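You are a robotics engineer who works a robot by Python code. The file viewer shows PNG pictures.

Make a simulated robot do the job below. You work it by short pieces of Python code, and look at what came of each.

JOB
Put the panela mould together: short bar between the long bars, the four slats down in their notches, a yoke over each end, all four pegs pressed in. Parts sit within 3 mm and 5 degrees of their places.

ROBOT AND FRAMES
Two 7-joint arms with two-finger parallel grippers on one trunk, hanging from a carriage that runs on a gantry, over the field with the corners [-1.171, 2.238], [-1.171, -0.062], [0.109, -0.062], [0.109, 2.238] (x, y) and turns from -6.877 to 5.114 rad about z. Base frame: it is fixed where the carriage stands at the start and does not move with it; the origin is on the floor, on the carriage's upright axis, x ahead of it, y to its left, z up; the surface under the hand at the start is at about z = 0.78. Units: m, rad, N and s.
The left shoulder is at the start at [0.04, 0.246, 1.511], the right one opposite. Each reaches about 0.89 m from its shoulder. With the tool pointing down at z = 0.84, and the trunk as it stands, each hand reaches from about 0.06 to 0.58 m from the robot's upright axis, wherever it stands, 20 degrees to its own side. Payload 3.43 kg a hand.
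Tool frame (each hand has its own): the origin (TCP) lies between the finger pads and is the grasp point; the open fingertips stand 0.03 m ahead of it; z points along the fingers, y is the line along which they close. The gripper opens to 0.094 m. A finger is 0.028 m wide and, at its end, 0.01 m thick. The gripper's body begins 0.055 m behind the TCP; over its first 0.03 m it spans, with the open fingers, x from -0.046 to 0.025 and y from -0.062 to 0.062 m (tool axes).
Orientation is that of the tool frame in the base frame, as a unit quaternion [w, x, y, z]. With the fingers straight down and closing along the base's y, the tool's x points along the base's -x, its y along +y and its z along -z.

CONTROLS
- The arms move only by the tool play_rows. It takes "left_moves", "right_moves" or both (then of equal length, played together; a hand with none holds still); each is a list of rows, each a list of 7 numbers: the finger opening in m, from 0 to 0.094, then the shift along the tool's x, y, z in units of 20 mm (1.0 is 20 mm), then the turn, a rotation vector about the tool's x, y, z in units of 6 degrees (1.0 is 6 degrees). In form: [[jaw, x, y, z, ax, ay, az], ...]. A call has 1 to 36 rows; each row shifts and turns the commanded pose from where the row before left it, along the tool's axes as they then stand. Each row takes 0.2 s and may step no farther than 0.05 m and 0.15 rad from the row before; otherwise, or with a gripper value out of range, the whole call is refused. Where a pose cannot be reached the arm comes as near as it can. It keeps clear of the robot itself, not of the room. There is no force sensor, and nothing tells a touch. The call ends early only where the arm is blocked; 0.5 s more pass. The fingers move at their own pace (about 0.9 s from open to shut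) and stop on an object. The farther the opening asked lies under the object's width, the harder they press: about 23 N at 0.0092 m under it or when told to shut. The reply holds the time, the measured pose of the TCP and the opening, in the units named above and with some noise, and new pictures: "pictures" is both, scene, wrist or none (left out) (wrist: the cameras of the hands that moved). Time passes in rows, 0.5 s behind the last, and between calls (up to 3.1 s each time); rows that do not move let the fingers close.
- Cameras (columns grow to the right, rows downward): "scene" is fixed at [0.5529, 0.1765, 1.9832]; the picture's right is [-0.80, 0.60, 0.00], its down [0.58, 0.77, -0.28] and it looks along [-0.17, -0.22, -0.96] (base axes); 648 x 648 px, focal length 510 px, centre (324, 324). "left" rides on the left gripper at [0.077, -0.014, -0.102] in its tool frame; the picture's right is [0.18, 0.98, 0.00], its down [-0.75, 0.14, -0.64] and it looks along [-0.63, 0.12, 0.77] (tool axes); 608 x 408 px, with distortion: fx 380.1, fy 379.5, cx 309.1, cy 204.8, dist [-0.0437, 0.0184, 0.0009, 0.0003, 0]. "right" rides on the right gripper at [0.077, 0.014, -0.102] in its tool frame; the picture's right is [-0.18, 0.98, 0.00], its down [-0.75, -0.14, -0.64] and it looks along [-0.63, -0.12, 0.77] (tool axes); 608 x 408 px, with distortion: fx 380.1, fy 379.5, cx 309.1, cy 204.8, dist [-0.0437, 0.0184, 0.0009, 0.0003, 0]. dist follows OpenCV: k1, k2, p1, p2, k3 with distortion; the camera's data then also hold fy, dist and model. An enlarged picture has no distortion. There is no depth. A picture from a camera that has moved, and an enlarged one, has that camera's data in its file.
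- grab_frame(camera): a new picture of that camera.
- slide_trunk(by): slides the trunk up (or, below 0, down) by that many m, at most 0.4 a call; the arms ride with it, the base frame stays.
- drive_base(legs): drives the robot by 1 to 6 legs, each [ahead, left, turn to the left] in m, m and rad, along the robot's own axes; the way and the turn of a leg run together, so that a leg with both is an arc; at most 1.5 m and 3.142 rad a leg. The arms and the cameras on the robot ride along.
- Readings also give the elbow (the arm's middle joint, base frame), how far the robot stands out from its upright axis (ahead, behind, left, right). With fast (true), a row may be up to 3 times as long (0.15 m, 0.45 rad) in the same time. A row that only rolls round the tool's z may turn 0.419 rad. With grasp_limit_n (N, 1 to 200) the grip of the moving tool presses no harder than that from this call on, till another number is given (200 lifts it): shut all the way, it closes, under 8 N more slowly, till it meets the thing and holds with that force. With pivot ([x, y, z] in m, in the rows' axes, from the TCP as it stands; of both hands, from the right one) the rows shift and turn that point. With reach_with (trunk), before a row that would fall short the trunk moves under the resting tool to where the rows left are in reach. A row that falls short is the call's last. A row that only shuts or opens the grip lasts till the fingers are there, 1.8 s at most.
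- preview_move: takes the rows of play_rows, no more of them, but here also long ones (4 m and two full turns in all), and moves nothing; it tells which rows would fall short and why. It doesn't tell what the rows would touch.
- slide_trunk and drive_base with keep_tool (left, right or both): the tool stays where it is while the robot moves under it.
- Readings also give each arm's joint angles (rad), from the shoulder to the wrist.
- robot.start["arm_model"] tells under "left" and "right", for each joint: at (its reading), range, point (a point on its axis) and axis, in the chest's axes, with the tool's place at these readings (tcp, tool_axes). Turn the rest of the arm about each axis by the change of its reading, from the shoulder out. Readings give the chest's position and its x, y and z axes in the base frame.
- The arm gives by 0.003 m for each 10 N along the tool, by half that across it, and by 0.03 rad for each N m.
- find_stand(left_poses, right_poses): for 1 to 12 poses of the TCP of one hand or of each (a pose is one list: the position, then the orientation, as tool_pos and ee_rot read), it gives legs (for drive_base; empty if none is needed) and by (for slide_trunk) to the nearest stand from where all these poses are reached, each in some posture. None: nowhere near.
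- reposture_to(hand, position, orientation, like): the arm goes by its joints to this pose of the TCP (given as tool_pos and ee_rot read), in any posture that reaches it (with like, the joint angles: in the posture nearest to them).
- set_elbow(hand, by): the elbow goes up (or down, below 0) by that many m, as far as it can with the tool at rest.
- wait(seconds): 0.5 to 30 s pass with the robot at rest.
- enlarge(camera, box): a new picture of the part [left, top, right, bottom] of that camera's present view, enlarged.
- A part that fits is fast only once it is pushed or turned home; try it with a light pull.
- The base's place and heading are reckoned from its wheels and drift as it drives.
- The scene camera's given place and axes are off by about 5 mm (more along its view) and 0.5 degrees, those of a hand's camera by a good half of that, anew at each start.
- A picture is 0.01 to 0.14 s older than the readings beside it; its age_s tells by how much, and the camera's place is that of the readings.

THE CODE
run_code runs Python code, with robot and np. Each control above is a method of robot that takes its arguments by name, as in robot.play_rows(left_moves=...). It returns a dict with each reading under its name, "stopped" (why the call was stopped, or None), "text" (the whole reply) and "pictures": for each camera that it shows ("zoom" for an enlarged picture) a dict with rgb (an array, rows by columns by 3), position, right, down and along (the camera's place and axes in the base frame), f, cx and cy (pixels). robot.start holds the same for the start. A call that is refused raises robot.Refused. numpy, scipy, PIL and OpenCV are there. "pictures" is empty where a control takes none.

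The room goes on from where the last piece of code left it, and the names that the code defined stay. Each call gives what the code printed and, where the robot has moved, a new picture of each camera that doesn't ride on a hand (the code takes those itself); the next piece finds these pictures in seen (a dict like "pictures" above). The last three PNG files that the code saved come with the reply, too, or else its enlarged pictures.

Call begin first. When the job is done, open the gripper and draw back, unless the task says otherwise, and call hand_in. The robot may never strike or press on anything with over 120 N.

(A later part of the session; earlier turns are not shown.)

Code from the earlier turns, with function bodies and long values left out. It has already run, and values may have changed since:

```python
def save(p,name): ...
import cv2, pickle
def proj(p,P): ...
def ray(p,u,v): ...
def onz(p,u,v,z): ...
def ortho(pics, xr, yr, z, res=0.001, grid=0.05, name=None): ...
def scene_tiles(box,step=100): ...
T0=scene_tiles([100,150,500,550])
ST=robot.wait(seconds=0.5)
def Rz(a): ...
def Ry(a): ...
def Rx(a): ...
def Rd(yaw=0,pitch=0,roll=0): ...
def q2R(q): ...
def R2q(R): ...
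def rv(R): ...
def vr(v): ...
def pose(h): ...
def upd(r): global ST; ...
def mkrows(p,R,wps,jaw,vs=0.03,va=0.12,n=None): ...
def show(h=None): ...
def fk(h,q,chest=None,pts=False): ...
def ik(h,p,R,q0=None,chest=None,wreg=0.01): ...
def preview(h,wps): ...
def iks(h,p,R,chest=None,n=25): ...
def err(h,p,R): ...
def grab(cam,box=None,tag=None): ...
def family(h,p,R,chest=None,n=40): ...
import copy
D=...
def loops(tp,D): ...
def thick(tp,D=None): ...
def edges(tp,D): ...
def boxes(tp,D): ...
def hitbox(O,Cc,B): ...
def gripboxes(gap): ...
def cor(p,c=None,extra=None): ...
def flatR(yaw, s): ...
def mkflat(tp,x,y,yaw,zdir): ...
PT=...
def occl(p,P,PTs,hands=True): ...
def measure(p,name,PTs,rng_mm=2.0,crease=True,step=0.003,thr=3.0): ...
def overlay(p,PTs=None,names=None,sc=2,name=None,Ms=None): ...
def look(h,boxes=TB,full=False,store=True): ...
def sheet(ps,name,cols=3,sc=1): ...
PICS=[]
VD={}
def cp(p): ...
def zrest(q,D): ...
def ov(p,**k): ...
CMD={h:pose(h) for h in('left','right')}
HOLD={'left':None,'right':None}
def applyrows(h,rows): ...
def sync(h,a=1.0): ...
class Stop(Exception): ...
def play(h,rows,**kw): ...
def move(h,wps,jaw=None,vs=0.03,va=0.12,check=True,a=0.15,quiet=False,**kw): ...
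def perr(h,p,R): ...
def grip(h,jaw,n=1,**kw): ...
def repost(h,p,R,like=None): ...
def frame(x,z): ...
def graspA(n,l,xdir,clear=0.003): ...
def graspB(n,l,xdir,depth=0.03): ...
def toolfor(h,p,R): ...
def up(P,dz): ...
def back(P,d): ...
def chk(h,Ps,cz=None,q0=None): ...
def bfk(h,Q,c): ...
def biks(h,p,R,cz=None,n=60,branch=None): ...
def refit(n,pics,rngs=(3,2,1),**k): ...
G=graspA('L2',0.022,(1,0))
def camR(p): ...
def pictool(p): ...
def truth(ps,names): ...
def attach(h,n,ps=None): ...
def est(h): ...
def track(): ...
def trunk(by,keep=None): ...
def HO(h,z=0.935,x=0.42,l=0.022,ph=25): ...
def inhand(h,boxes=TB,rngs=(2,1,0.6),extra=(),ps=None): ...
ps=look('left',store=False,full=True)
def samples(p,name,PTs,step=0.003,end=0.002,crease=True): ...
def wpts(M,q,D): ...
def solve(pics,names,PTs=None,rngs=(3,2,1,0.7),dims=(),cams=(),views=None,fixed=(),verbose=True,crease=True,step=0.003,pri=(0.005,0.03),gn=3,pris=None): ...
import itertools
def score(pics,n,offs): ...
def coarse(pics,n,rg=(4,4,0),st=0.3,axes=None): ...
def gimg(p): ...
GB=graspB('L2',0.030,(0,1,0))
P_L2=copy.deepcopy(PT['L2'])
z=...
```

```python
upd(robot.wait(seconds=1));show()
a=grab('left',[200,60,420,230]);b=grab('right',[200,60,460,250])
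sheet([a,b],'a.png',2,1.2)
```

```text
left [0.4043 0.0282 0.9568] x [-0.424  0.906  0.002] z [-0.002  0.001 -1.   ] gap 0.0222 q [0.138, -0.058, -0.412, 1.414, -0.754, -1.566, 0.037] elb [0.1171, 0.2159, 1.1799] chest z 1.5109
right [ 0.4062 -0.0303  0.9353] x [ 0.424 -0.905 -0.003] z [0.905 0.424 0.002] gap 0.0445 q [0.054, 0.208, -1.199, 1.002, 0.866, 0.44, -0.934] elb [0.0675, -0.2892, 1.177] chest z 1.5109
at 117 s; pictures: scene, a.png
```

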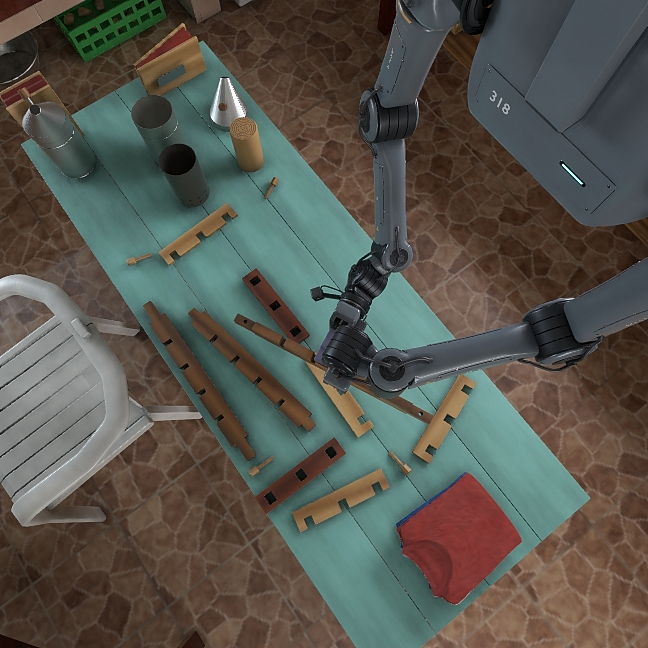

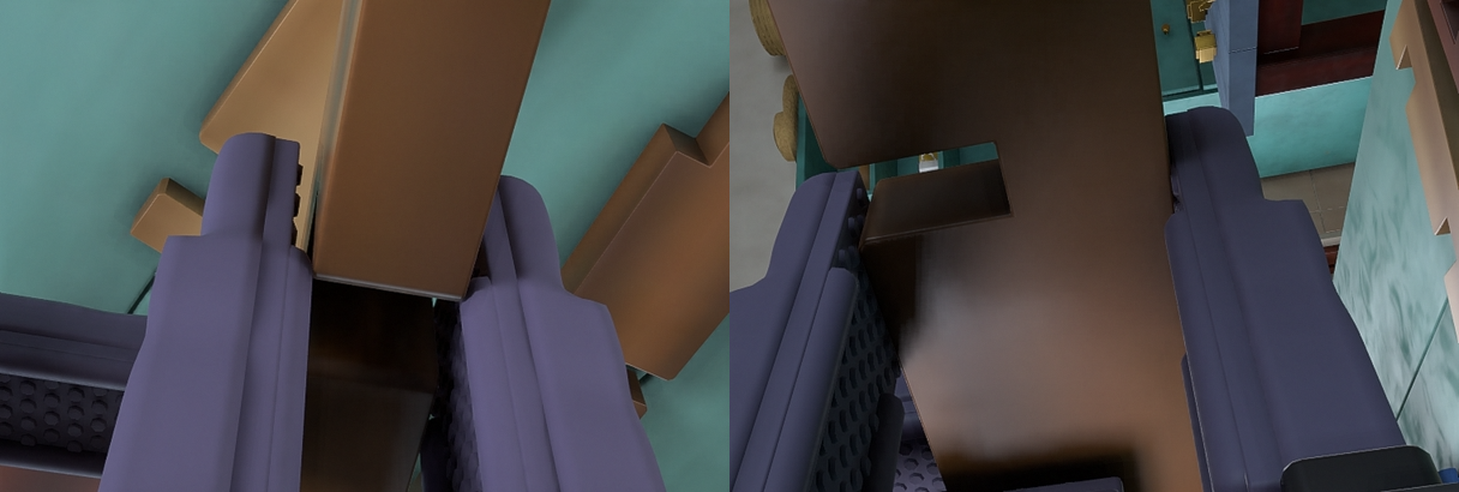

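```python
def intool(p,u,v,ax,val):
    q=cor(p);t,R=pictool(p);o=R.T@(q['position']-t);d=R.T@ray(q,u,v);return ((o+d*(val-o[ax])/d[ax])*1e3).round(1)
for nme,(u,v) in dict(tip_in=(300,142),tip_out=(235,133),lip0=(296,248),lip1=(311,258),lip2=(297,490),step_out=(168,237),step_in=(200,236),rtip=(502,176),rlip=(470,280),rstep=(605,305)).items():
    print(nme,[intool(a,u/1.2,v/1.2,0,x) for x in(0.014,0.011)])
a1=grab('left',[262,105,342,185]);b1=grab('right',[270,170,372,238])
sheet([a1,b1],'a.png',2,1.3)
```

```text
tip_in [array([ 14. , -11.7,  30.5]), array([ 11. , -11.5,  36.7])]
tip_out [array([ 14. , -20.3,  29.9]), array([ 11. , -20.5,  36.1])]
lip0 [array([ 14. , -11. ,   3.3]), array([ 11. , -10.8,   8.4])]
lip1 [array([14. , -9.2,  1.7]), array([11. , -8.9,  6.6])]
lip2 [array([ 14. ,  -9.2, -36.5]), array([ 11. ,  -8.9, -33.3])]
step_out [array([ 14. , -25.3,   1.4]), array([ 11. , -25.8,   6.3])]
step_in [array([ 14. , -21.9,   2.7]), array([ 11. , -22.2,   7.6])]
rtip [array([14. , 16.2, 30.6]), array([11. , 17.7, 36.9])]
rlip [array([14. ,  9.4,  2.4]), array([11. , 10.5,  7.3])]
rstep [array([14. , 25.6,  1.5]), array([11. , 27.5,  6.5])]
at 117 s; pictures: a.png
```

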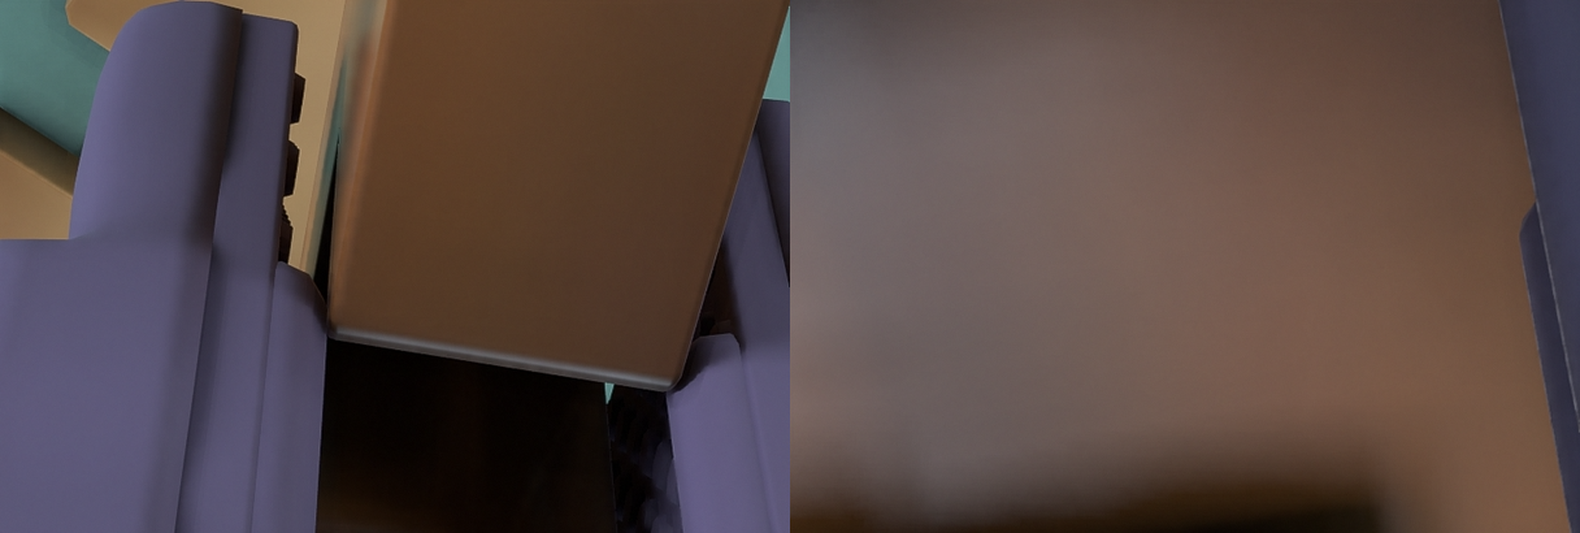

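```python
graspB.__defaults__=(0.023,)
grip('left',0.04);PT['L2']=copy.deepcopy(P_L2)
GB=graspB('L2',0.020,(0,1,0))
move('left',GB,vs=0.008);print(perr('left',*GB))
print(grip('left',0.0));print(perr('left',*GB),perr('right',*CMD['right']))
if 0.014<ST['left_finger_gap']<0.02:
    HOLD['right']=None;PT['L2']=P_L2;attach('left','L2')
    grip('right',0.066)
    move('right',back(CMD['right'],0.06),vs=0.02)
    psl=look('left',store=False);coarse(psl,'L2',(3,3,0));attach('left','L2',psl);inhand('left',ps=psl)
    pr=grab('right');z=grab('scene',[220,260,440,480])
    sheet([ov(psl[2]),ov(pr),ov(z)],'a.png',3,0.9)
```

```text
(array([-1.3737, -1.1414, -0.4022]), array([-2.0028,  3.4887, -0.2659]))
0.0181
(array([-1.1737, -1.1414, -0.4022]), array([-2.0037,  3.489 ,  1.4218])) (array([-1.373 , -0.4101,  0.179 ]), array([2.522 , 1.5115, 0.0275]))
hold left L2 [-19.78   0.71  29.35] [[1.0, 0.0014, -0.0003], [0.0014, -1.0, -0.004], [-0.0003, 0.004, -1.0]]
coarse L2 [-1.3  0.7  0. ] score 3.05 med 1.20
hold left L2 [-18.79  -0.27  28.85] [[1.0, 0.0011, -0.003], [0.001, -1.0, -0.0067], [-0.003, 0.0067, -1.0]]
L2 [0.4162 0.0012 0.936 ] yaw 114.97 tilt X 0.33 Y -0.13 n 54 mad 0.01 sd [0.84 1.44 1.19 9.05 5.76 5.6 ]
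  shift mm [ 0.15 -0.39  0.67]
hold left L2 [-19.21  -0.31  28.17] [[1.0, 0.0013, -0.0041], [0.0013, -1.0, -0.0054], [-0.0041, 0.0054, -1.0]]
at 121 s; pictures: scene, a.png
```

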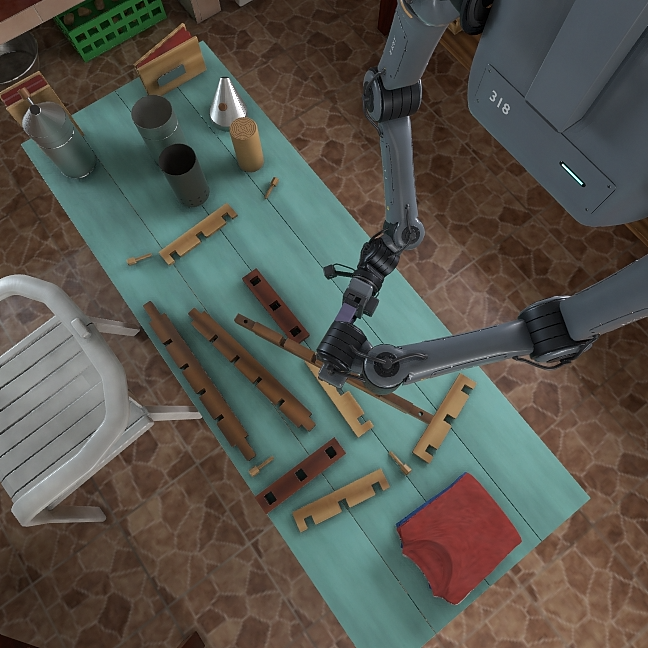

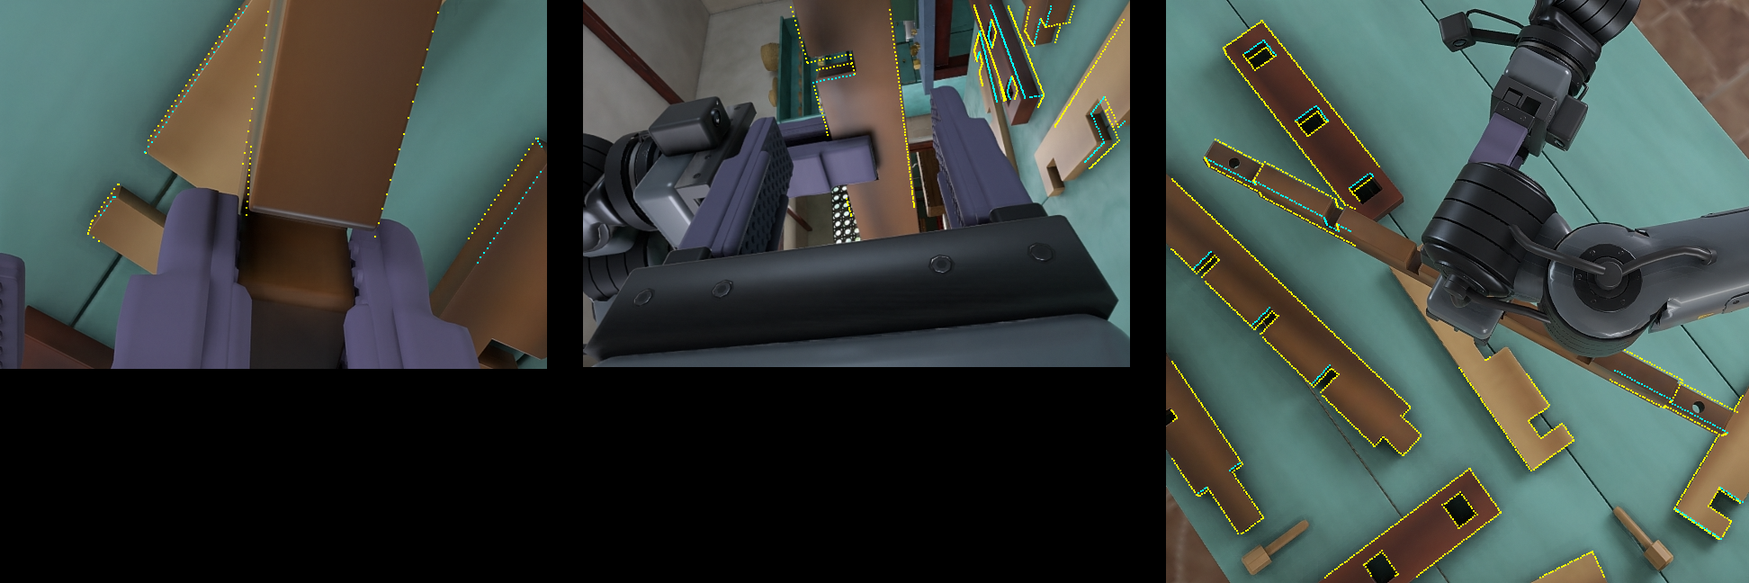

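```python
sv=copy.deepcopy(PT['L2']);PT['L2']=dict(tp='long',p=np.array([0.3853,-0.4114,0.7868]),R=flatR(-177.48,1),mode='flat')
D.update(bT=0.018,sT=0.010,yT=0.018,H=0.045,sH=0.045,yH=0.045,bL=0.365,tH=0.023,tS=0.024,tL=0.048,bp=0.075,sL=0.22,yL=0.22,sp=0.083,r=0.0005)
solve(T0+PICS,list(PT),rngs=(0.7,0.7),dims=['zt','r','bw','bd','sw','sd','yw','yh'],cams=['left','right','scene'],views=(0.00055,0.0009),pri=(0.02,0.1))
PT['L2']=sv
HOLD['left']=('L2',np.array([-0.0192,0,0.029]),np.diag([1.,-1,-1]));track()
XC,YC=0.245,-0.10
def Rup(yaw):return Rz(yaw)
def clear_giver(h):
    s=1 if h=='right' else -1;p,R=CMD[h]
    move(h,[(p-R[:,2]*0.02+[0,0,0.005],R),([0.33,-s*0.30,0.96],R),([0.36,-s*0.36,0.96],Rd(s*100))])
clear_giver('right');show('right')
T=toolfor('left',[XC-0.083,YC,D['zt']+0.0225],Rup(90));print(T)
move('left',[(np.array([0.30,-0.04,0.93]),T[1]),up(T,0.06),up(T,0.012)],va=0.08);show('left')
z=grab('scene',[280,200,480,400]);a=grab('left');sheet([ov(z),ov(a)],'a.png',2)
```

```text
L1 [ 0.6674 -0.194   0.7865] yaw 89.86  n 789 mad 0.06 sd [0.2  0.27 0.88]
L2 [ 0.3853 -0.4115  0.7865] yaw -177.50  n 1231 mad 0.07 sd [0.33 0.18 0.98]
S [ 0.5535 -0.1391  0.7865] yaw 99.98  n 2695 mad 0.08 sd [0.16 0.18 0.86]
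sA [0.4209 0.0343 0.7825] yaw 88.14  n 3419 mad 0.04 sd [0.16 0.14 0.88]
sB [0.2569 0.2274 0.7825] yaw 19.45  n 304 mad 0.04 sd [0.3  0.22 1.22]
sC [0.5597 0.2282 0.7825] yaw -11.40  n 823 mad 0.08 sd [0.28 0.2  1.09]
sD [ 0.4609 -0.5126  0.7825] yaw 3.60  n 547 mad 0.04 sd [0.42 0.21 1.33]
Y1 [ 0.4168 -0.2285  0.7865] yaw 91.37  n 2240 mad 0.07 sd [0.2  0.15 0.92]
Y2 [0.6    0.132  0.7865] yaw 179.48  n 1438 mad 0.10 sd [0.21 0.21 0.98]
{'zt': 777.52, 'r': 0.65, 'bw': 10.66, 'bd': 22.59, 'sw': 18.77, 'sd': 22.66, 'yw': 19.14, 'yh': 23.74}
left [-1.0582  0.928  -3.5727  4.8235  0.759   3.8073] [0.25 0.53 0.59 0.89 0.83 0.73]
right [ 1.9529 -0.1808  0.3687  3.1792 -2.4698  5.0739] [0.22 0.51 0.58 0.75 0.79 0.72]
scene [-4.8416 -4.6061  3.6662  7.3917 -8.9746 -5.9196] [1.11 1.03 0.74 0.81 0.9  0.83]
right [ 0.3585 -0.3608  0.9601] x [ 0.17  -0.985  0.004] z [ 0.002 -0.004 -1.   ] gap 0.0655 q [0.449, 1.009, -0.993, 1.655, -1.138, -0.543, 0.18] elb [0.1454, -0.5206, 1.3361] chest z 1.5108
(array([ 0.162 , -0.0808,  0.829 ]), array([[ 0.,  1.,  0.],
       [ 1., -0.,  0.],
       [ 0.,  0., -1.]]))
left [ 0.1619 -0.0805  0.842 ] x [-0.003  1.    -0.001] z [-0.001 -0.001 -1.   ] gap 0.0176 q [0.14, 0.066, -1.328, 1.281, -0.456, -1.215, 0.188] elb [0.0955, 0.2379, 1.1751] chest z 1.5108
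at 130 s; pictures: scene, a.png
```

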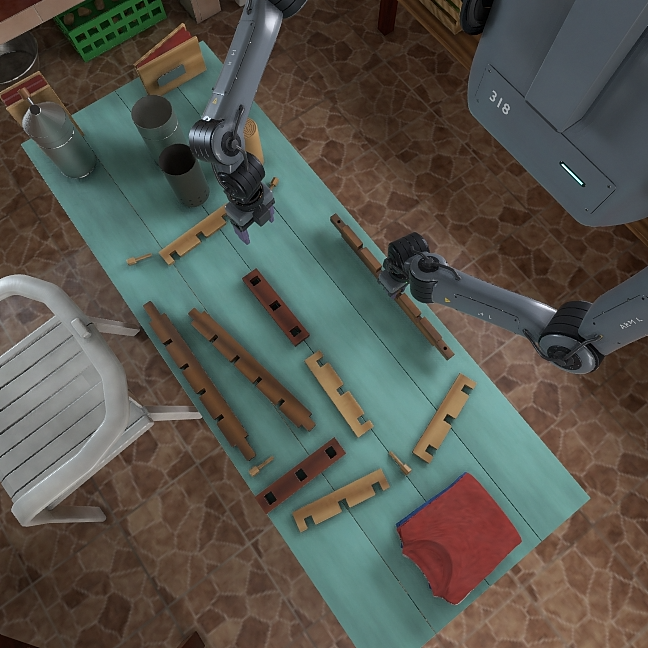

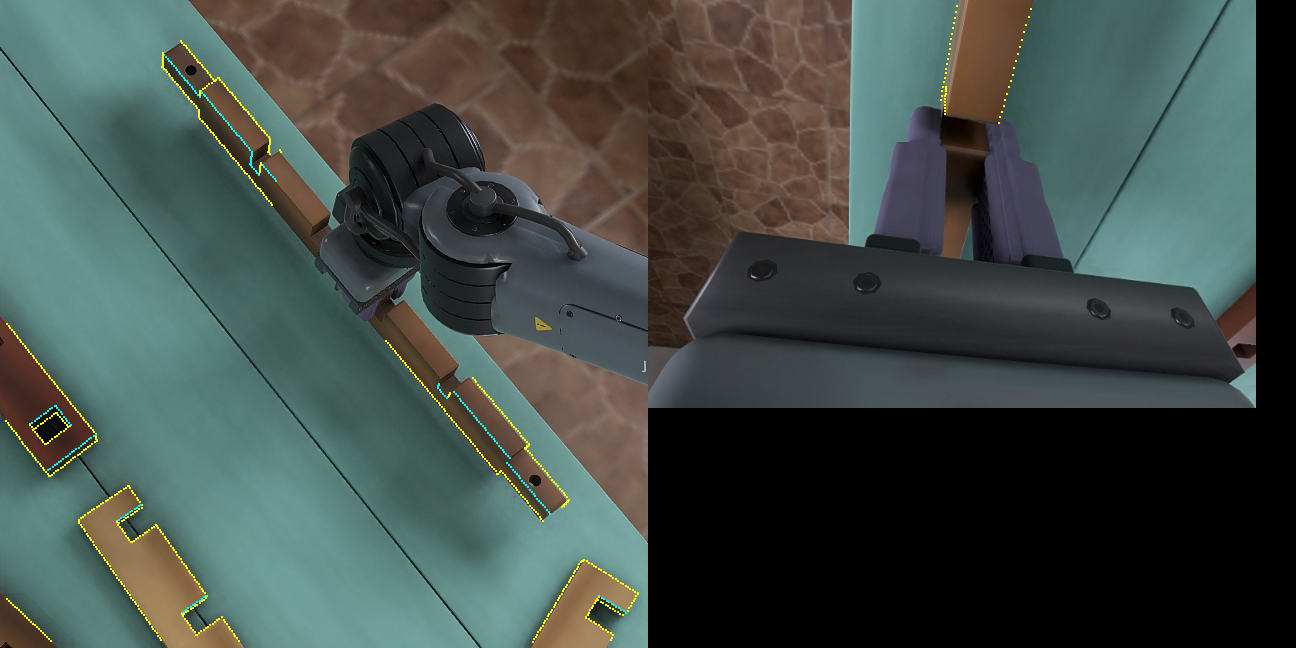

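```python
def setdown(h,T,jaw=0.034,press=0.0007,lift=0.06):
    move(h,up(T,0.003),vs=0.004,a=0,check=False);move(h,up(T,-press),vs=0.0015,a=0,check=False);print('down err',perr(h,*T))
    n=HOLD[h][0];grip(h,jaw);HOLD[h]=None
    move(h,up(T,lift),vs=0.015,check=False)
    return n
def upright(n):
    q=PT[n];yaw=np.degrees(np.arctan2(q['R'][1,0],q['R'][0,0]));q['R']=Rz(yaw);q['mode']='up';q['p'][2]=zrest(q,D)
setdown('left',T);upright('L2')
psl=look('left',store=False)
move('left',[([0.2,0.1,0.93],Rd(-80)),([0.36,0.36,0.97],Rd(-65))])
def scene_mould():
    return [grab('scene',b) for b in([325,205,405,285],[365,255,445,335],[390,295,470,375],[275,240,365,330],[310,285,400,375],[345,325,435,415])]
zs=scene_mould();coarse(zs,'L2');solve(zs,['L2'],rngs=(1,0.7),dims=['bT'])
sheet([ov(z) for z in zs[:3]],'a.png',3,0.8)
```

```text
!! move err left [-1.4     0.5     4.2777] 0.002828852427532661
down err (array([-1.4   ,  0.5   ,  3.5777]), array([0.    , 0.    , 2.8289]))
coarse L2 [ 0.1 -1.   0. ] score 2.41 med 0.83
L2 [ 0.162  -0.1013  0.8   ] yaw 90.02  n 939 mad 0.04 sd [0.03 0.07 0.23]
{'bT': 17.89}
at 138 s; pictures: scene, a.png
```

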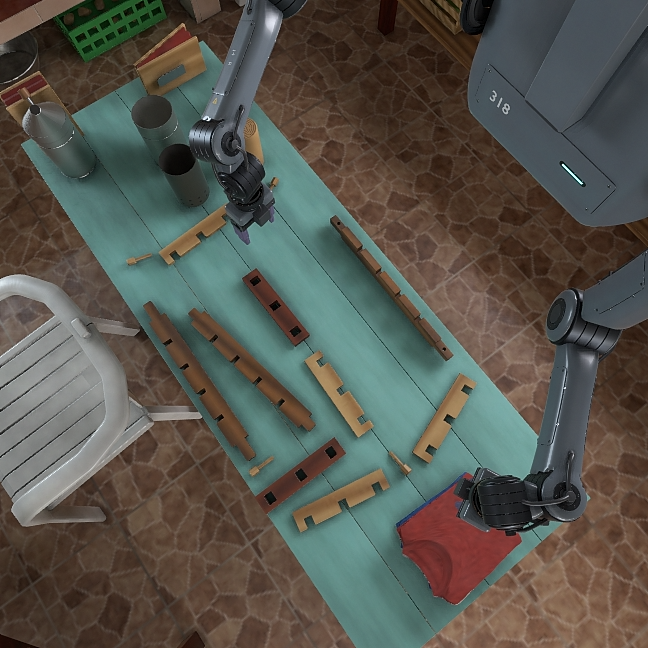

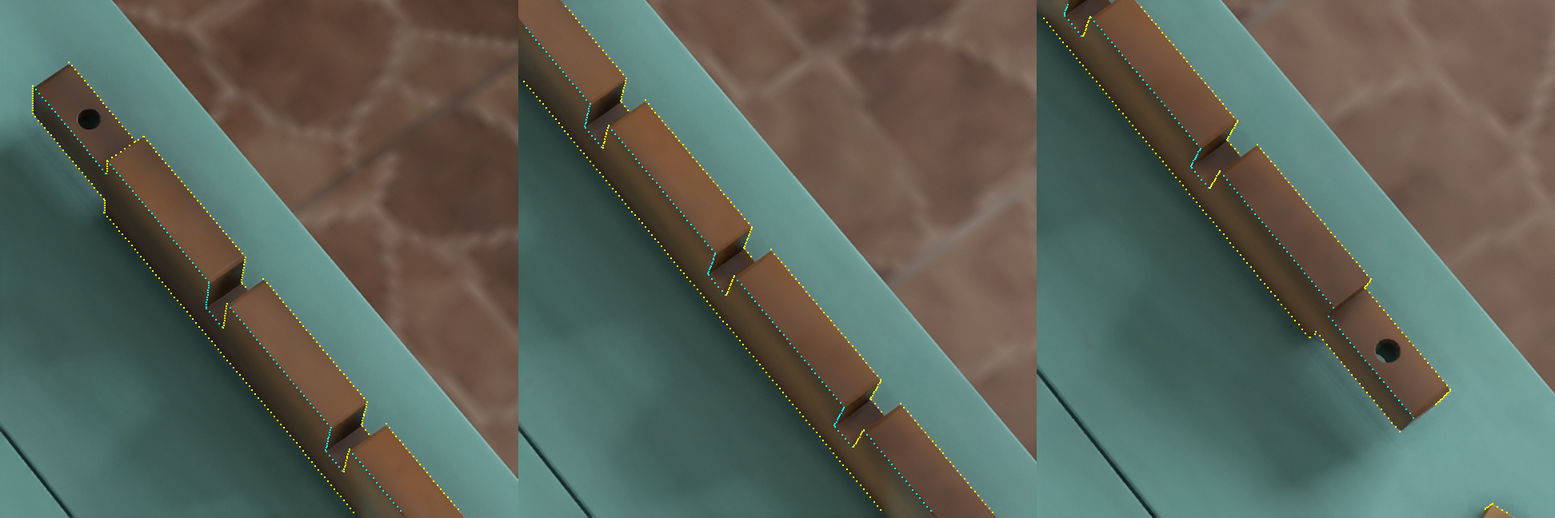

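```python
move('left',[([0.42,0.36,1.02],Rd(-20,-30)),([0.45,0.36,1.13],Rd(0,-55))]);show('left')
move('right',[([0.45,-0.27,0.94],Rd(90)),([0.53,-0.21,0.89],Rd(90))],jaw=0.062);show('right')
trunk(-0.2,'right');show()
G=graspA('L1',0.022,(0,-1),clear=0.004);print(G)
print(preview('right',[up(G,0.045),G]))
```

```text
Traceback (most recent call last):
  File "code35", line 2, in <module>
    move('left',[([0.42,0.36,1.02],Rd(-20,-30)),([0.45,0.36,1.13],Rd(0,-55))]);show('left')
    ~~~~^^^^^^^^^^^^^^^^^^^^^^^^^^^^^^^^^^^^^^^^^^^^^^^^^^^^^^^^^^^^^^^^^^^^^^
  File "code17", line 30, in move
    if 'every row is in reach' not in t:raise RuntimeError(t)
                                        ^^^^^^^^^^^^^^^^^^^^^
RuntimeError: left hand would fall short: row 5, 6, 7, 8, 9, 10, 11, 12, 13 (row 5: the arm would meet the robot's body; short by 0.01 m and 0.122 rad; another posture of the arm reaches the last pose; with reach_with the robot looks for a place from which the rows are in reach)
at 138 s; pictures: scene
```

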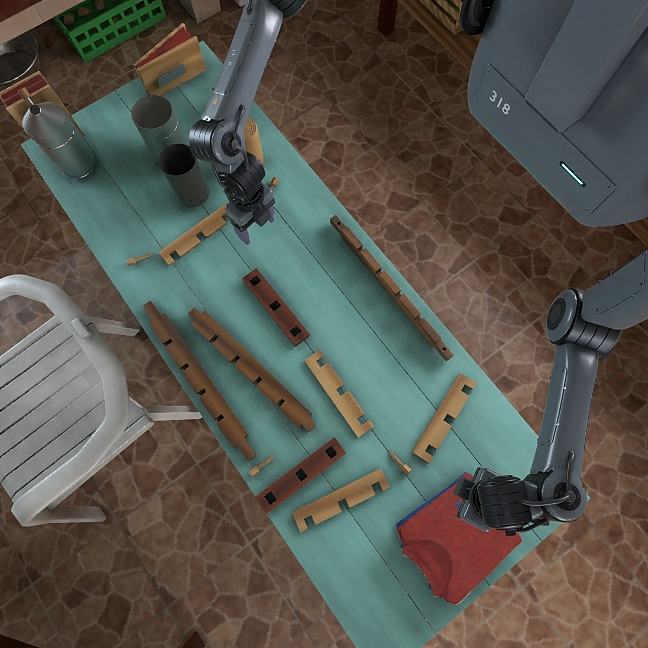

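```python
def parkhigh(h):
    s=1 if h=='left' else -1
    move(h,[([0.42,s*0.36,1.02],frame([0,s,0],[0.5,0,-0.87])),([0.47,s*0.36,1.14],frame([0,s,0],[0.82,0,-0.57]))])
parkhigh('left');show('left')
move('right',[([0.45,-0.27,0.94],Rd(90)),([0.53,-0.21,0.89],Rd(90))],jaw=0.062);show('right')
trunk(-0.2,'right');show()
G=graspA('L1',0.022,(0,-1),clear=0.004);print(G)
print(preview('right',[up(G,0.045),G]))
```

```text
left [0.4711 0.3602 1.1394] x [ 0.003  1.    -0.003] z [ 0.817 -0.004 -0.576] gap 0.0337 q [-0.333, 0.318, 0.278, 2.11, -0.501, -0.757, -0.981] elb [-0.0375, 0.3584, 1.2005] chest z 1.5106
right [ 0.529  -0.2096  0.8901] x [ 0.006 -1.    -0.003] z [-0.     0.003 -1.   ] gap 0.0614 q [0.803, 0.262, -1.098, 0.625, -1.018, -0.557, 0.016] elb [0.2907, -0.3084, 1.2863] chest z 1.5106
left read-cmd [ 0.923  0.886 -1.258]
right read-cmd [1.17  0.072 1.293]
trunk [0.0004, 0.0009, 1.3121] 
left [0.471  0.3609 0.9402] x [ 0.     1.    -0.003] z [ 0.818 -0.002 -0.575] gap 0.0337 q [-0.333, 0.311, 0.281, 2.108, -0.501, -0.757, -0.988] elb [-0.035, 0.3573, 0.9988] chest z 1.3121
right [ 0.5311 -0.2099  0.8913] x [ 0.003 -1.     0.001] z [ 0.001 -0.001 -1.   ] gap 0.0614 q [1.15, 0.555, -1.36, 1.323, -1.459, -0.339, 0.709] elb [0.3179, -0.3961, 1.1949] chest z 1.3121
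(array([ 0.6674, -0.216 ,  0.8115]), array([[-0.0025, -1.    ,  0.    ],
       [-1.    ,  0.0025,  0.    ],
       [ 0.    ,  0.    , -1.    ]]))
right hand would fall short: row 1, 2 (row 1: joint 3 at its end (1 is at the shoulder); short by 0.004 m and 0.0 rad; another posture of the arm reaches the last pose; with reach_with the robot looks for a place from which the rows are in reach)
at 146 s; pictures: scene
```

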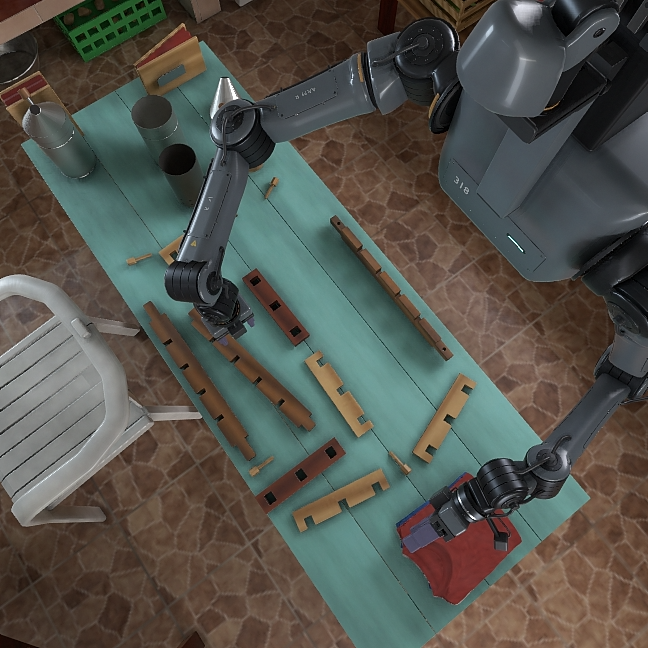

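```python
for p in [[0.60,-0.21,0.93],[0.63,-0.21,0.91],[0.6674,-0.216,0.856],[0.6674,-0.216,0.8115]]:
    o=biks('right',p,Rd(90),None,60);print(p);[print('  ',x) for x in o[:2]]
    print('  D',[x for x in o if abs(x[1][2])<0.6][:1])
```

```text
[0.6, -0.21, 0.93]
   (0.4, array([ 1.64,  0.34, -2.16,  1.13, -1.07,  0.29,  0.85]), array([ 0.37, -0.34,  1.32]))
   (0.31, array([ 1.58,  0.37, -2.03,  1.1 , -1.16,  0.21,  0.77]), array([ 0.37, -0.34,  1.3 ]))
  D [(0.14, array([ 0.56, -0.03, -0.05,  1.31,  0.  , -1.87, -1.51]), array([ 0.25, -0.23,  1.04]))]
[0.63, -0.21, 0.91]
   (0.37, array([ 1.54,  0.23, -2.14,  0.85, -1.1 ,  0.34,  0.71]), array([ 0.37, -0.3 ,  1.28]))
   (0.29, array([ 1.49,  0.24, -2.02,  0.8 , -1.18,  0.26,  0.63]), array([ 0.37, -0.3 ,  1.27]))
  D [(0.27, array([ 0.79, -0.03,  0.17,  0.87, -1.05, -1.73, -0.64]), array([ 0.3 , -0.24,  1.09]))]
[0.6674, -0.216, 0.856]
   (0.45, array([ 0.93,  0.04, -0.1 ,  0.48, -0.59, -1.38, -0.96]), array([ 0.33, -0.26,  1.14]))
   (0.45, array([ 0.93,  0.04, -0.1 ,  0.49, -0.59, -1.38, -0.97]), array([ 0.33, -0.26,  1.14]))
  D [(0.45, array([ 0.93,  0.04, -0.1 ,  0.48, -0.59, -1.38, -0.96]), array([ 0.33, -0.26,  1.14]))]
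[0.6674, -0.216, 0.8115]
   (0.26, array([ 0.96, -0.04, -0.03,  0.29, -0.  , -1.25, -1.52]), array([ 0.33, -0.23,  1.14]))
   (0.26, array([ 0.96, -0.04, -0.03,  0.29, -0.  , -1.25, -1.52]), array([ 0.33, -0.23,  1.14]))
  D [(0.26, array([ 0.96, -0.04, -0.03,  0.29, -0.  , -1.25, -1.52]), array([ 0.33, -0.23,  1.14]))]
at 146 s; pictures: none, as the robot has not moved
```

```python
move('right',([0.59,-0.21,0.925],Rd(90)))
repost('right',[0.62,-0.21,0.925],Rd(90),[0.66,-0.03,-0.05,1.1,-0.3,-1.8,-1.2]);show('right')
trunk(-0.03)
def hover(h,n,l,xdir,clear=0.004,jaw=0.062,via=(),hz=0.045):
    G=graspA(n,l,xdir,clear);move(h,list(via)+[up(G,hz)],jaw=jaw);show(h)
    ps=look(h,store=False);coarse(ps,n,(3,0,3));refit(n,ps,rngs=(1,0.7),pri=(0.003,0.005));sheet([ov(p) for p in ps],'a.png',3,0.8)
hover('right','L1',0.022,(0,-1))
```

```text
right [ 0.6202 -0.2107  0.9243] x [-0.003 -1.     0.001] z [-0.001 -0.001 -1.   ] gap 0.0614 q [0.648, -0.068, 0.096, 1.161, -0.461, -1.831, -1.157] elb [0.2689, -0.2249, 1.0599] chest z 1.3108
left read-cmd [ 0.7538  0.4316 -5.2548]
right read-cmd [ 0.1  0.6 -1.7]
trunk [-0.0008, -0.0, 1.2841] 
right [ 0.6672 -0.2155  0.8554] x [-0.003 -1.    -0.   ] z [ 0.  0. -1.] gap 0.0614 q [0.826, -0.009, -0.012, 0.742, -0.298, -1.569, -1.255] elb [0.3129, -0.2435, 1.0773] chest z 1.284
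coarse L1 [-1.2  1.5  0. ] score 2.83 med 0.78
L1 [ 0.6664 -0.1924  0.7865] yaw 89.90  n 146 mad 0.04 sd [0.06 0.11 1.74]
  shift mm [ 0.13  0.09 -0.06]
at 153 s; pictures: scene, a.png
```

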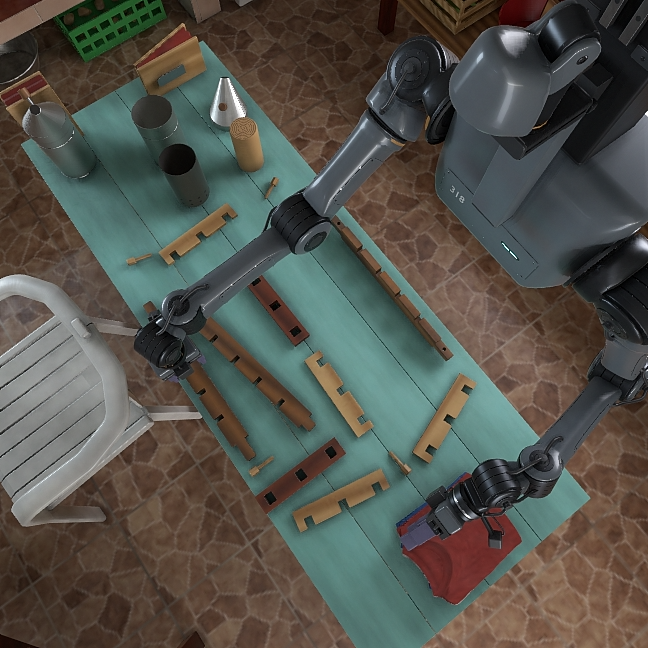

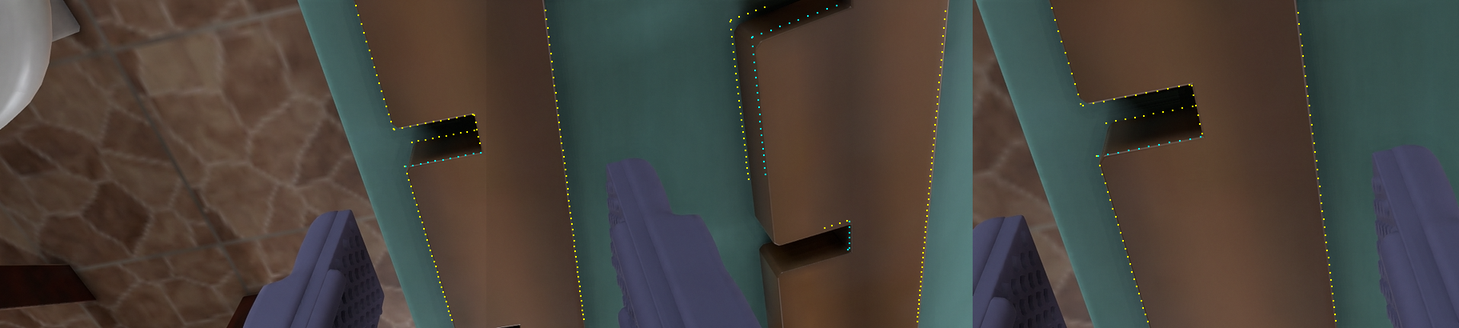

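```python
def pick(h,n,l,xdir,clear=0.004,lift=0.05):
    G=graspA(n,l,xdir,clear);move(h,up(G,0.012));move(h,G,vs=0.005,a=0,check=False);print('at grasp',perr(h,*G))
    g=grip(h,0.03);print('gap',g)
    if not 0.042<g<0.047:raise RuntimeError('bad grip')
    attach(h,n);nn,pr,Rr=HOLD[h];pr[1]=0
    move(h,up(G,lift),vs=0.012);ps=look(h,store=False)
    p,R=pictool(ps[0]);PT[n].update(p=p+R@pr,R=R@Rr);coarse(ps,n,(2,0,2));attach(h,n,ps);inhand(h,ps=ps,rngs=(1,0.6));print('gap',ST[h+'_finger_gap']);return ps
ps=pick('right','L1',0.022,(0,-1))
trunk(0.226)
A1,A2=HO('right')
move('right',[([0.55,-0.15,1.0],Rd(100)),A1],va=0.09);move('right',A2,va=0.09);show('right')
def taker_hover(h,l,jaw=0.04):
    g='right' if h=='left' else 'left';s=1 if h=='left' else -1;n=HOLD[g][0]
    GB=graspB(n,l,(0,s,0))
    move(h,[([0.40,s*0.30,1.0],GB[1]),([0.40,s*0.15,1.005],GB[1]),back(GB,0.042)],jaw=jaw);show(h)
    ps=look(h,store=False,full=True);coarse(ps[1:],n,(4,4,0));refit(n,ps[1:],rngs=(0.7,0.5),pri=(0.001,0.005))
    sheet([ov(ps[0]),ov(ps[3])],'a.png',2,0.9);return copy.deepcopy(PT[n])
PH=taker_hover('left',0.02)
```

```text
at grasp (array([-0.0122,  0.7314, -0.8223]), array([-2.8289,  0.0024,  1.7244]))
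gap 0.0448
hold right L1 [-21.85  -0.15  24.71] [[-1.0, 0.0028, 0.0017], [-0.0017, 0.0028, -1.0], [-0.0028, -1.0, -0.0028]]
!! move err right [-1.6122  1.0314 -3.2223] 0.005914638289400999
coarse L1 [ 1.  -0.2  0. ] score 2.52 med 1.02
hold right L1 [-21.65  -1.    24.7 ] [[-1.0, 0.0028, 0.0017], [-0.0017, 0.0028, -1.0], [-0.0028, -1.0, -0.0028]]
L1 [ 0.6667 -0.1932  0.8363] yaw 89.78 tilt X 0.20 Y 89.67 n 84 mad 0.03 sd [0.27 0.19 0.5  6.39 9.47 4.58]
  shift mm [-0.38 -0.74  1.91]
hold right L1 [-20.9   -0.62  22.79] [[-1.0, 0.0049, 0.0007], [-0.0007, 0.0041, -1.0], [-0.0049, -1.0, -0.0041]]
gap 0.0448
left read-cmd [-1.  -1.4  1.5]
right read-cmd [-0.5122  0.7314 -1.0223]
trunk [-0.0003, 0.0004, 1.504] 
right [ 0.408  -0.0323  0.9346] x [ 0.431 -0.902 -0.002] z [0.902 0.431 0.002] gap 0.0448 q [-0.01, 0.209, -1.054, 1.07, 0.721, 0.497, -1.058] elb [0.0496, -0.2892, 1.169] chest z 1.5067
left [0.4094 0.0158 1.0065] x [-0.434  0.901  0.006] z [ 0.006  0.01  -1.   ] gap 0.0395 q [0.112, -0.138, -0.375, 1.546, -0.66, -1.731, -0.077] elb [0.1051, 0.187, 1.1763] chest z 1.5066
coarse L1 [-2.2 -0.8 -0. ] score 3.03 med 1.08
L1 [ 0.4167 -0.0026  0.9351] yaw 115.49 tilt X 0.12 Y -0.51 n 108 mad 0.07 sd [0.27 0.39 0.78 4.62 3.3  2.52]
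  shift mm [-0.38  0.38 -0.55]
at 172 s; pictures: scene, a.png
```

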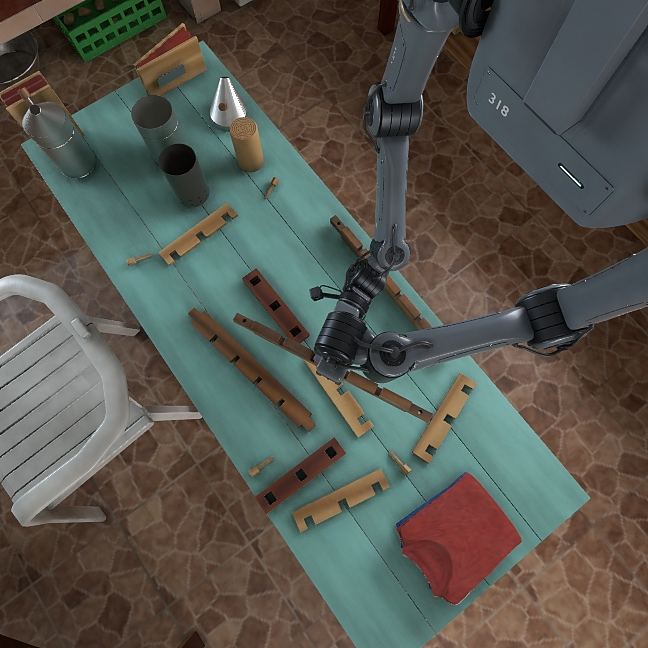

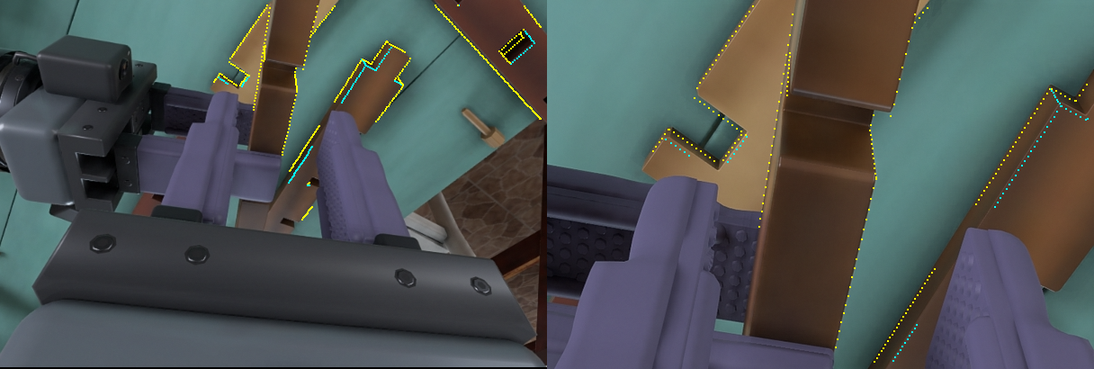

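```python
def take(h,l,PH,thk=0.018,depth=0.023):
    g='right' if h=='left' else 'left';s=1 if h=='left' else -1;n=HOLD[g][0];PT[n]=copy.deepcopy(PH)
    GB=graspB(n,l,(0,s,0),depth);move(h,GB,vs=0.01);print(perr(h,*GB))
    gap=grip(h,0.0);print('gap',gap)
    if not thk-0.003<gap<thk+0.0015:raise RuntimeError('bad grip')
    HOLD[g]=None;PT[n]=copy.deepcopy(PH);attach(h,n);nn,pr,Rr=HOLD[h];pr[1]=0
    grip(g,0.066);move(g,back(CMD[g],0.06),vs=0.02);print('gap',ST[h+'_finger_gap'])
take('left',0.02,PH)
pr=look('right',store=False);zs=[grab('scene',[225,295,335,405]),grab('scene',[340,335,450,445])]
coarse(pr,'L1',(3,3,3),st=0.6);refit('L1',pr,rngs=(1,0.7),pri=(0.003,0.02));sheet([ov(p) for p in pr],'a.png',3,0.8)
pp,RR=est('left');print('rel by right cam',RR.T@(PT['L1']['p']-pp),RR.T@PT['L1']['R'])
HOLD['left']=('L1',np.array([HOLD['left'][1][0],0,0.032]),np.diag([1.,-1,-1]));track()
clear_giver('right')
YC=-0.1013
T=toolfor('left',[XC+0.083,YC,D['zt']+0.0225],Rup(90.0));print(T)
move('left',[(np.array([0.36,-0.04,0.93]),T[1]),up(T,0.06),up(T,0.010)],va=0.08);show('left')
def touch(h,T,start=0.004,step=0.0012,end=-0.004,thr=0.0016):
    dz=start;o=[]
    while dz>end-1e-9:
        move(h,up(T,dz),vs=0.003,a=0,check=False,quiet=True);e=pose(h)[0][2]-(T[0][2]+dz);o.append((round(dz*1e3,1),round(float(e)*1e3,1)))
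        if e>thr:break
        dz-=step
    print('touch',o);return dz
dz=touch('left',T)
upright('L1');zs=scene_mould();coarse(zs,'L1',(3,3,0));solve(zs,['L1','L2'],rngs=(1,0.7))
sheet([ov(z) for z in zs[3:]],'b.png',3,0.8)
```

```text
(array([ 0.4173,  0.3057, -0.7978]), array([ 3.3034, -0.9365,  1.5047]))
gap 0.0173
hold left L1 [-20.19  -0.09  29.22] [[1.0, -0.003, 0.0015], [-0.003, -1.0, 0.0006], [0.0015, -0.0006, -1.0]]
gap 0.0172
coarse L1 [1.6 0.8 0. ] score 3.28 med 1.10
L1 [ 0.4186 -0.0016  0.935 ] yaw 115.36 tilt X 0.31 Y -0.63 n 150 mad 0.04 sd [ 0.45  0.36  0.14  7.94 16.19  7.85]
  shift mm [0.2  0.22 0.03]
rel by right cam [-0.0201  0.0021  0.0292] [[ 1.     -0.0034 -0.0007]
 [-0.0034 -1.      0.0002]
 [-0.0007 -0.0002 -1.    ]]
(array([ 0.328 , -0.0811,  0.832 ]), array([[ 0.,  1.,  0.],
       [ 1., -0.,  0.],
       [ 0.,  0., -1.]]))
left [ 0.3279 -0.0804  0.8411] x [-0.     1.     0.003] z [ 0.003  0.003 -1.   ] gap 0.0172 q [0.298, -0.103, -0.986, 0.948, -0.483, -1.155, -0.147] elb [0.1546, 0.1865, 1.1947] chest z 1.5069
touch [(4.0, -0.8), (2.8, 0.8), (1.6, 0.4), (0.4, -0.0), (-0.8, 1.2), (-2.0, 2.3)]
coarse L1 [ 0.6 -0.9  0. ] score 2.58 med 1.08
L1 [ 0.3291 -0.1016  0.8   ] yaw 89.88  n 248 mad 0.06 sd [0.05 0.18 0.3 ]
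L2 [ 0.162  -0.1013  0.8   ] yaw 90.02  n 407 mad 0.03 sd [0.04 0.09 0.31]
at 187 s; pictures: scene, a.png, b.png
```

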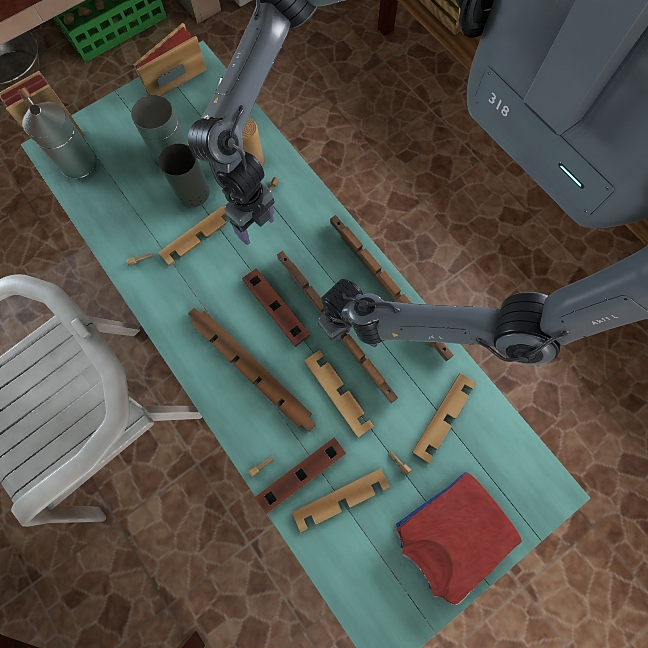

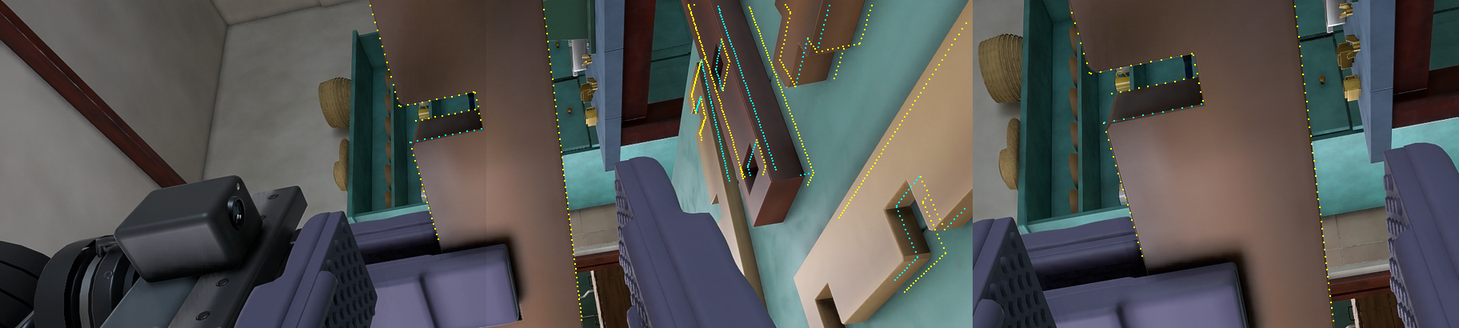

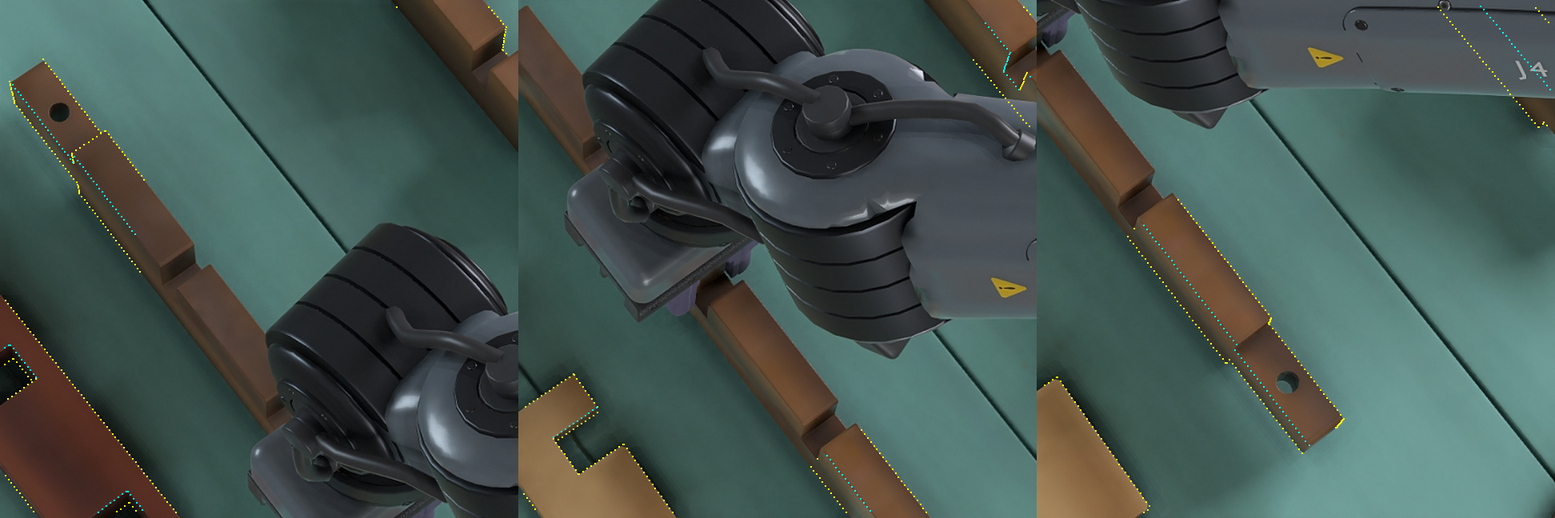

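```python
def yawof(n):return np.degrees(np.arctan2(PT[n]['R'][1,0],PT[n]['R'][0,0]))
def wrap90(a):return (a+90)%180-90
def correct(h,T,n,xy,yaw,zc=0.0,lift=0.003):
    da=wrap90(yaw-yawof(n));c=PT[n]['p'].copy();c[2]=0;t=np.r_[xy,0]
    T2=(Rz(da)@(T[0]-c)+t,Rz(da)@T[1]);print('corr',(t-c)*1e3,da)
    move(h,up(T,zc+lift),vs=0.003,a=0,check=False);move(h,up(T2,zc+lift),a=0,check=False);move(h,up(T2,zc-0.0007),vs=0.002,a=0,check=False,quiet=True);return T2
T=correct('left',T,'L1',[XC+0.083,YC],90.02,0.0003)
upright('L1');zs=scene_mould();coarse(zs,'L1',(3,3,0));solve(zs,['L1','L2'],rngs=(1,0.7))
```

```text
corr [-1.0648  0.3206  0.    ] 0.13699322353537013
coarse L1 [ 0.6 -0.6  0. ] score 2.60 med 1.03
L1 [ 0.3275 -0.1014  0.8   ] yaw 89.88  n 253 mad 0.05 sd [0.05 0.17 0.3 ]
L2 [ 0.162  -0.1013  0.8   ] yaw 90.02  n 400 mad 0.03 sd [0.04 0.09 0.31]
at 189 s; pictures: scene, 448_zoom.png, 449_zoom.png, 450_zoom.png
```

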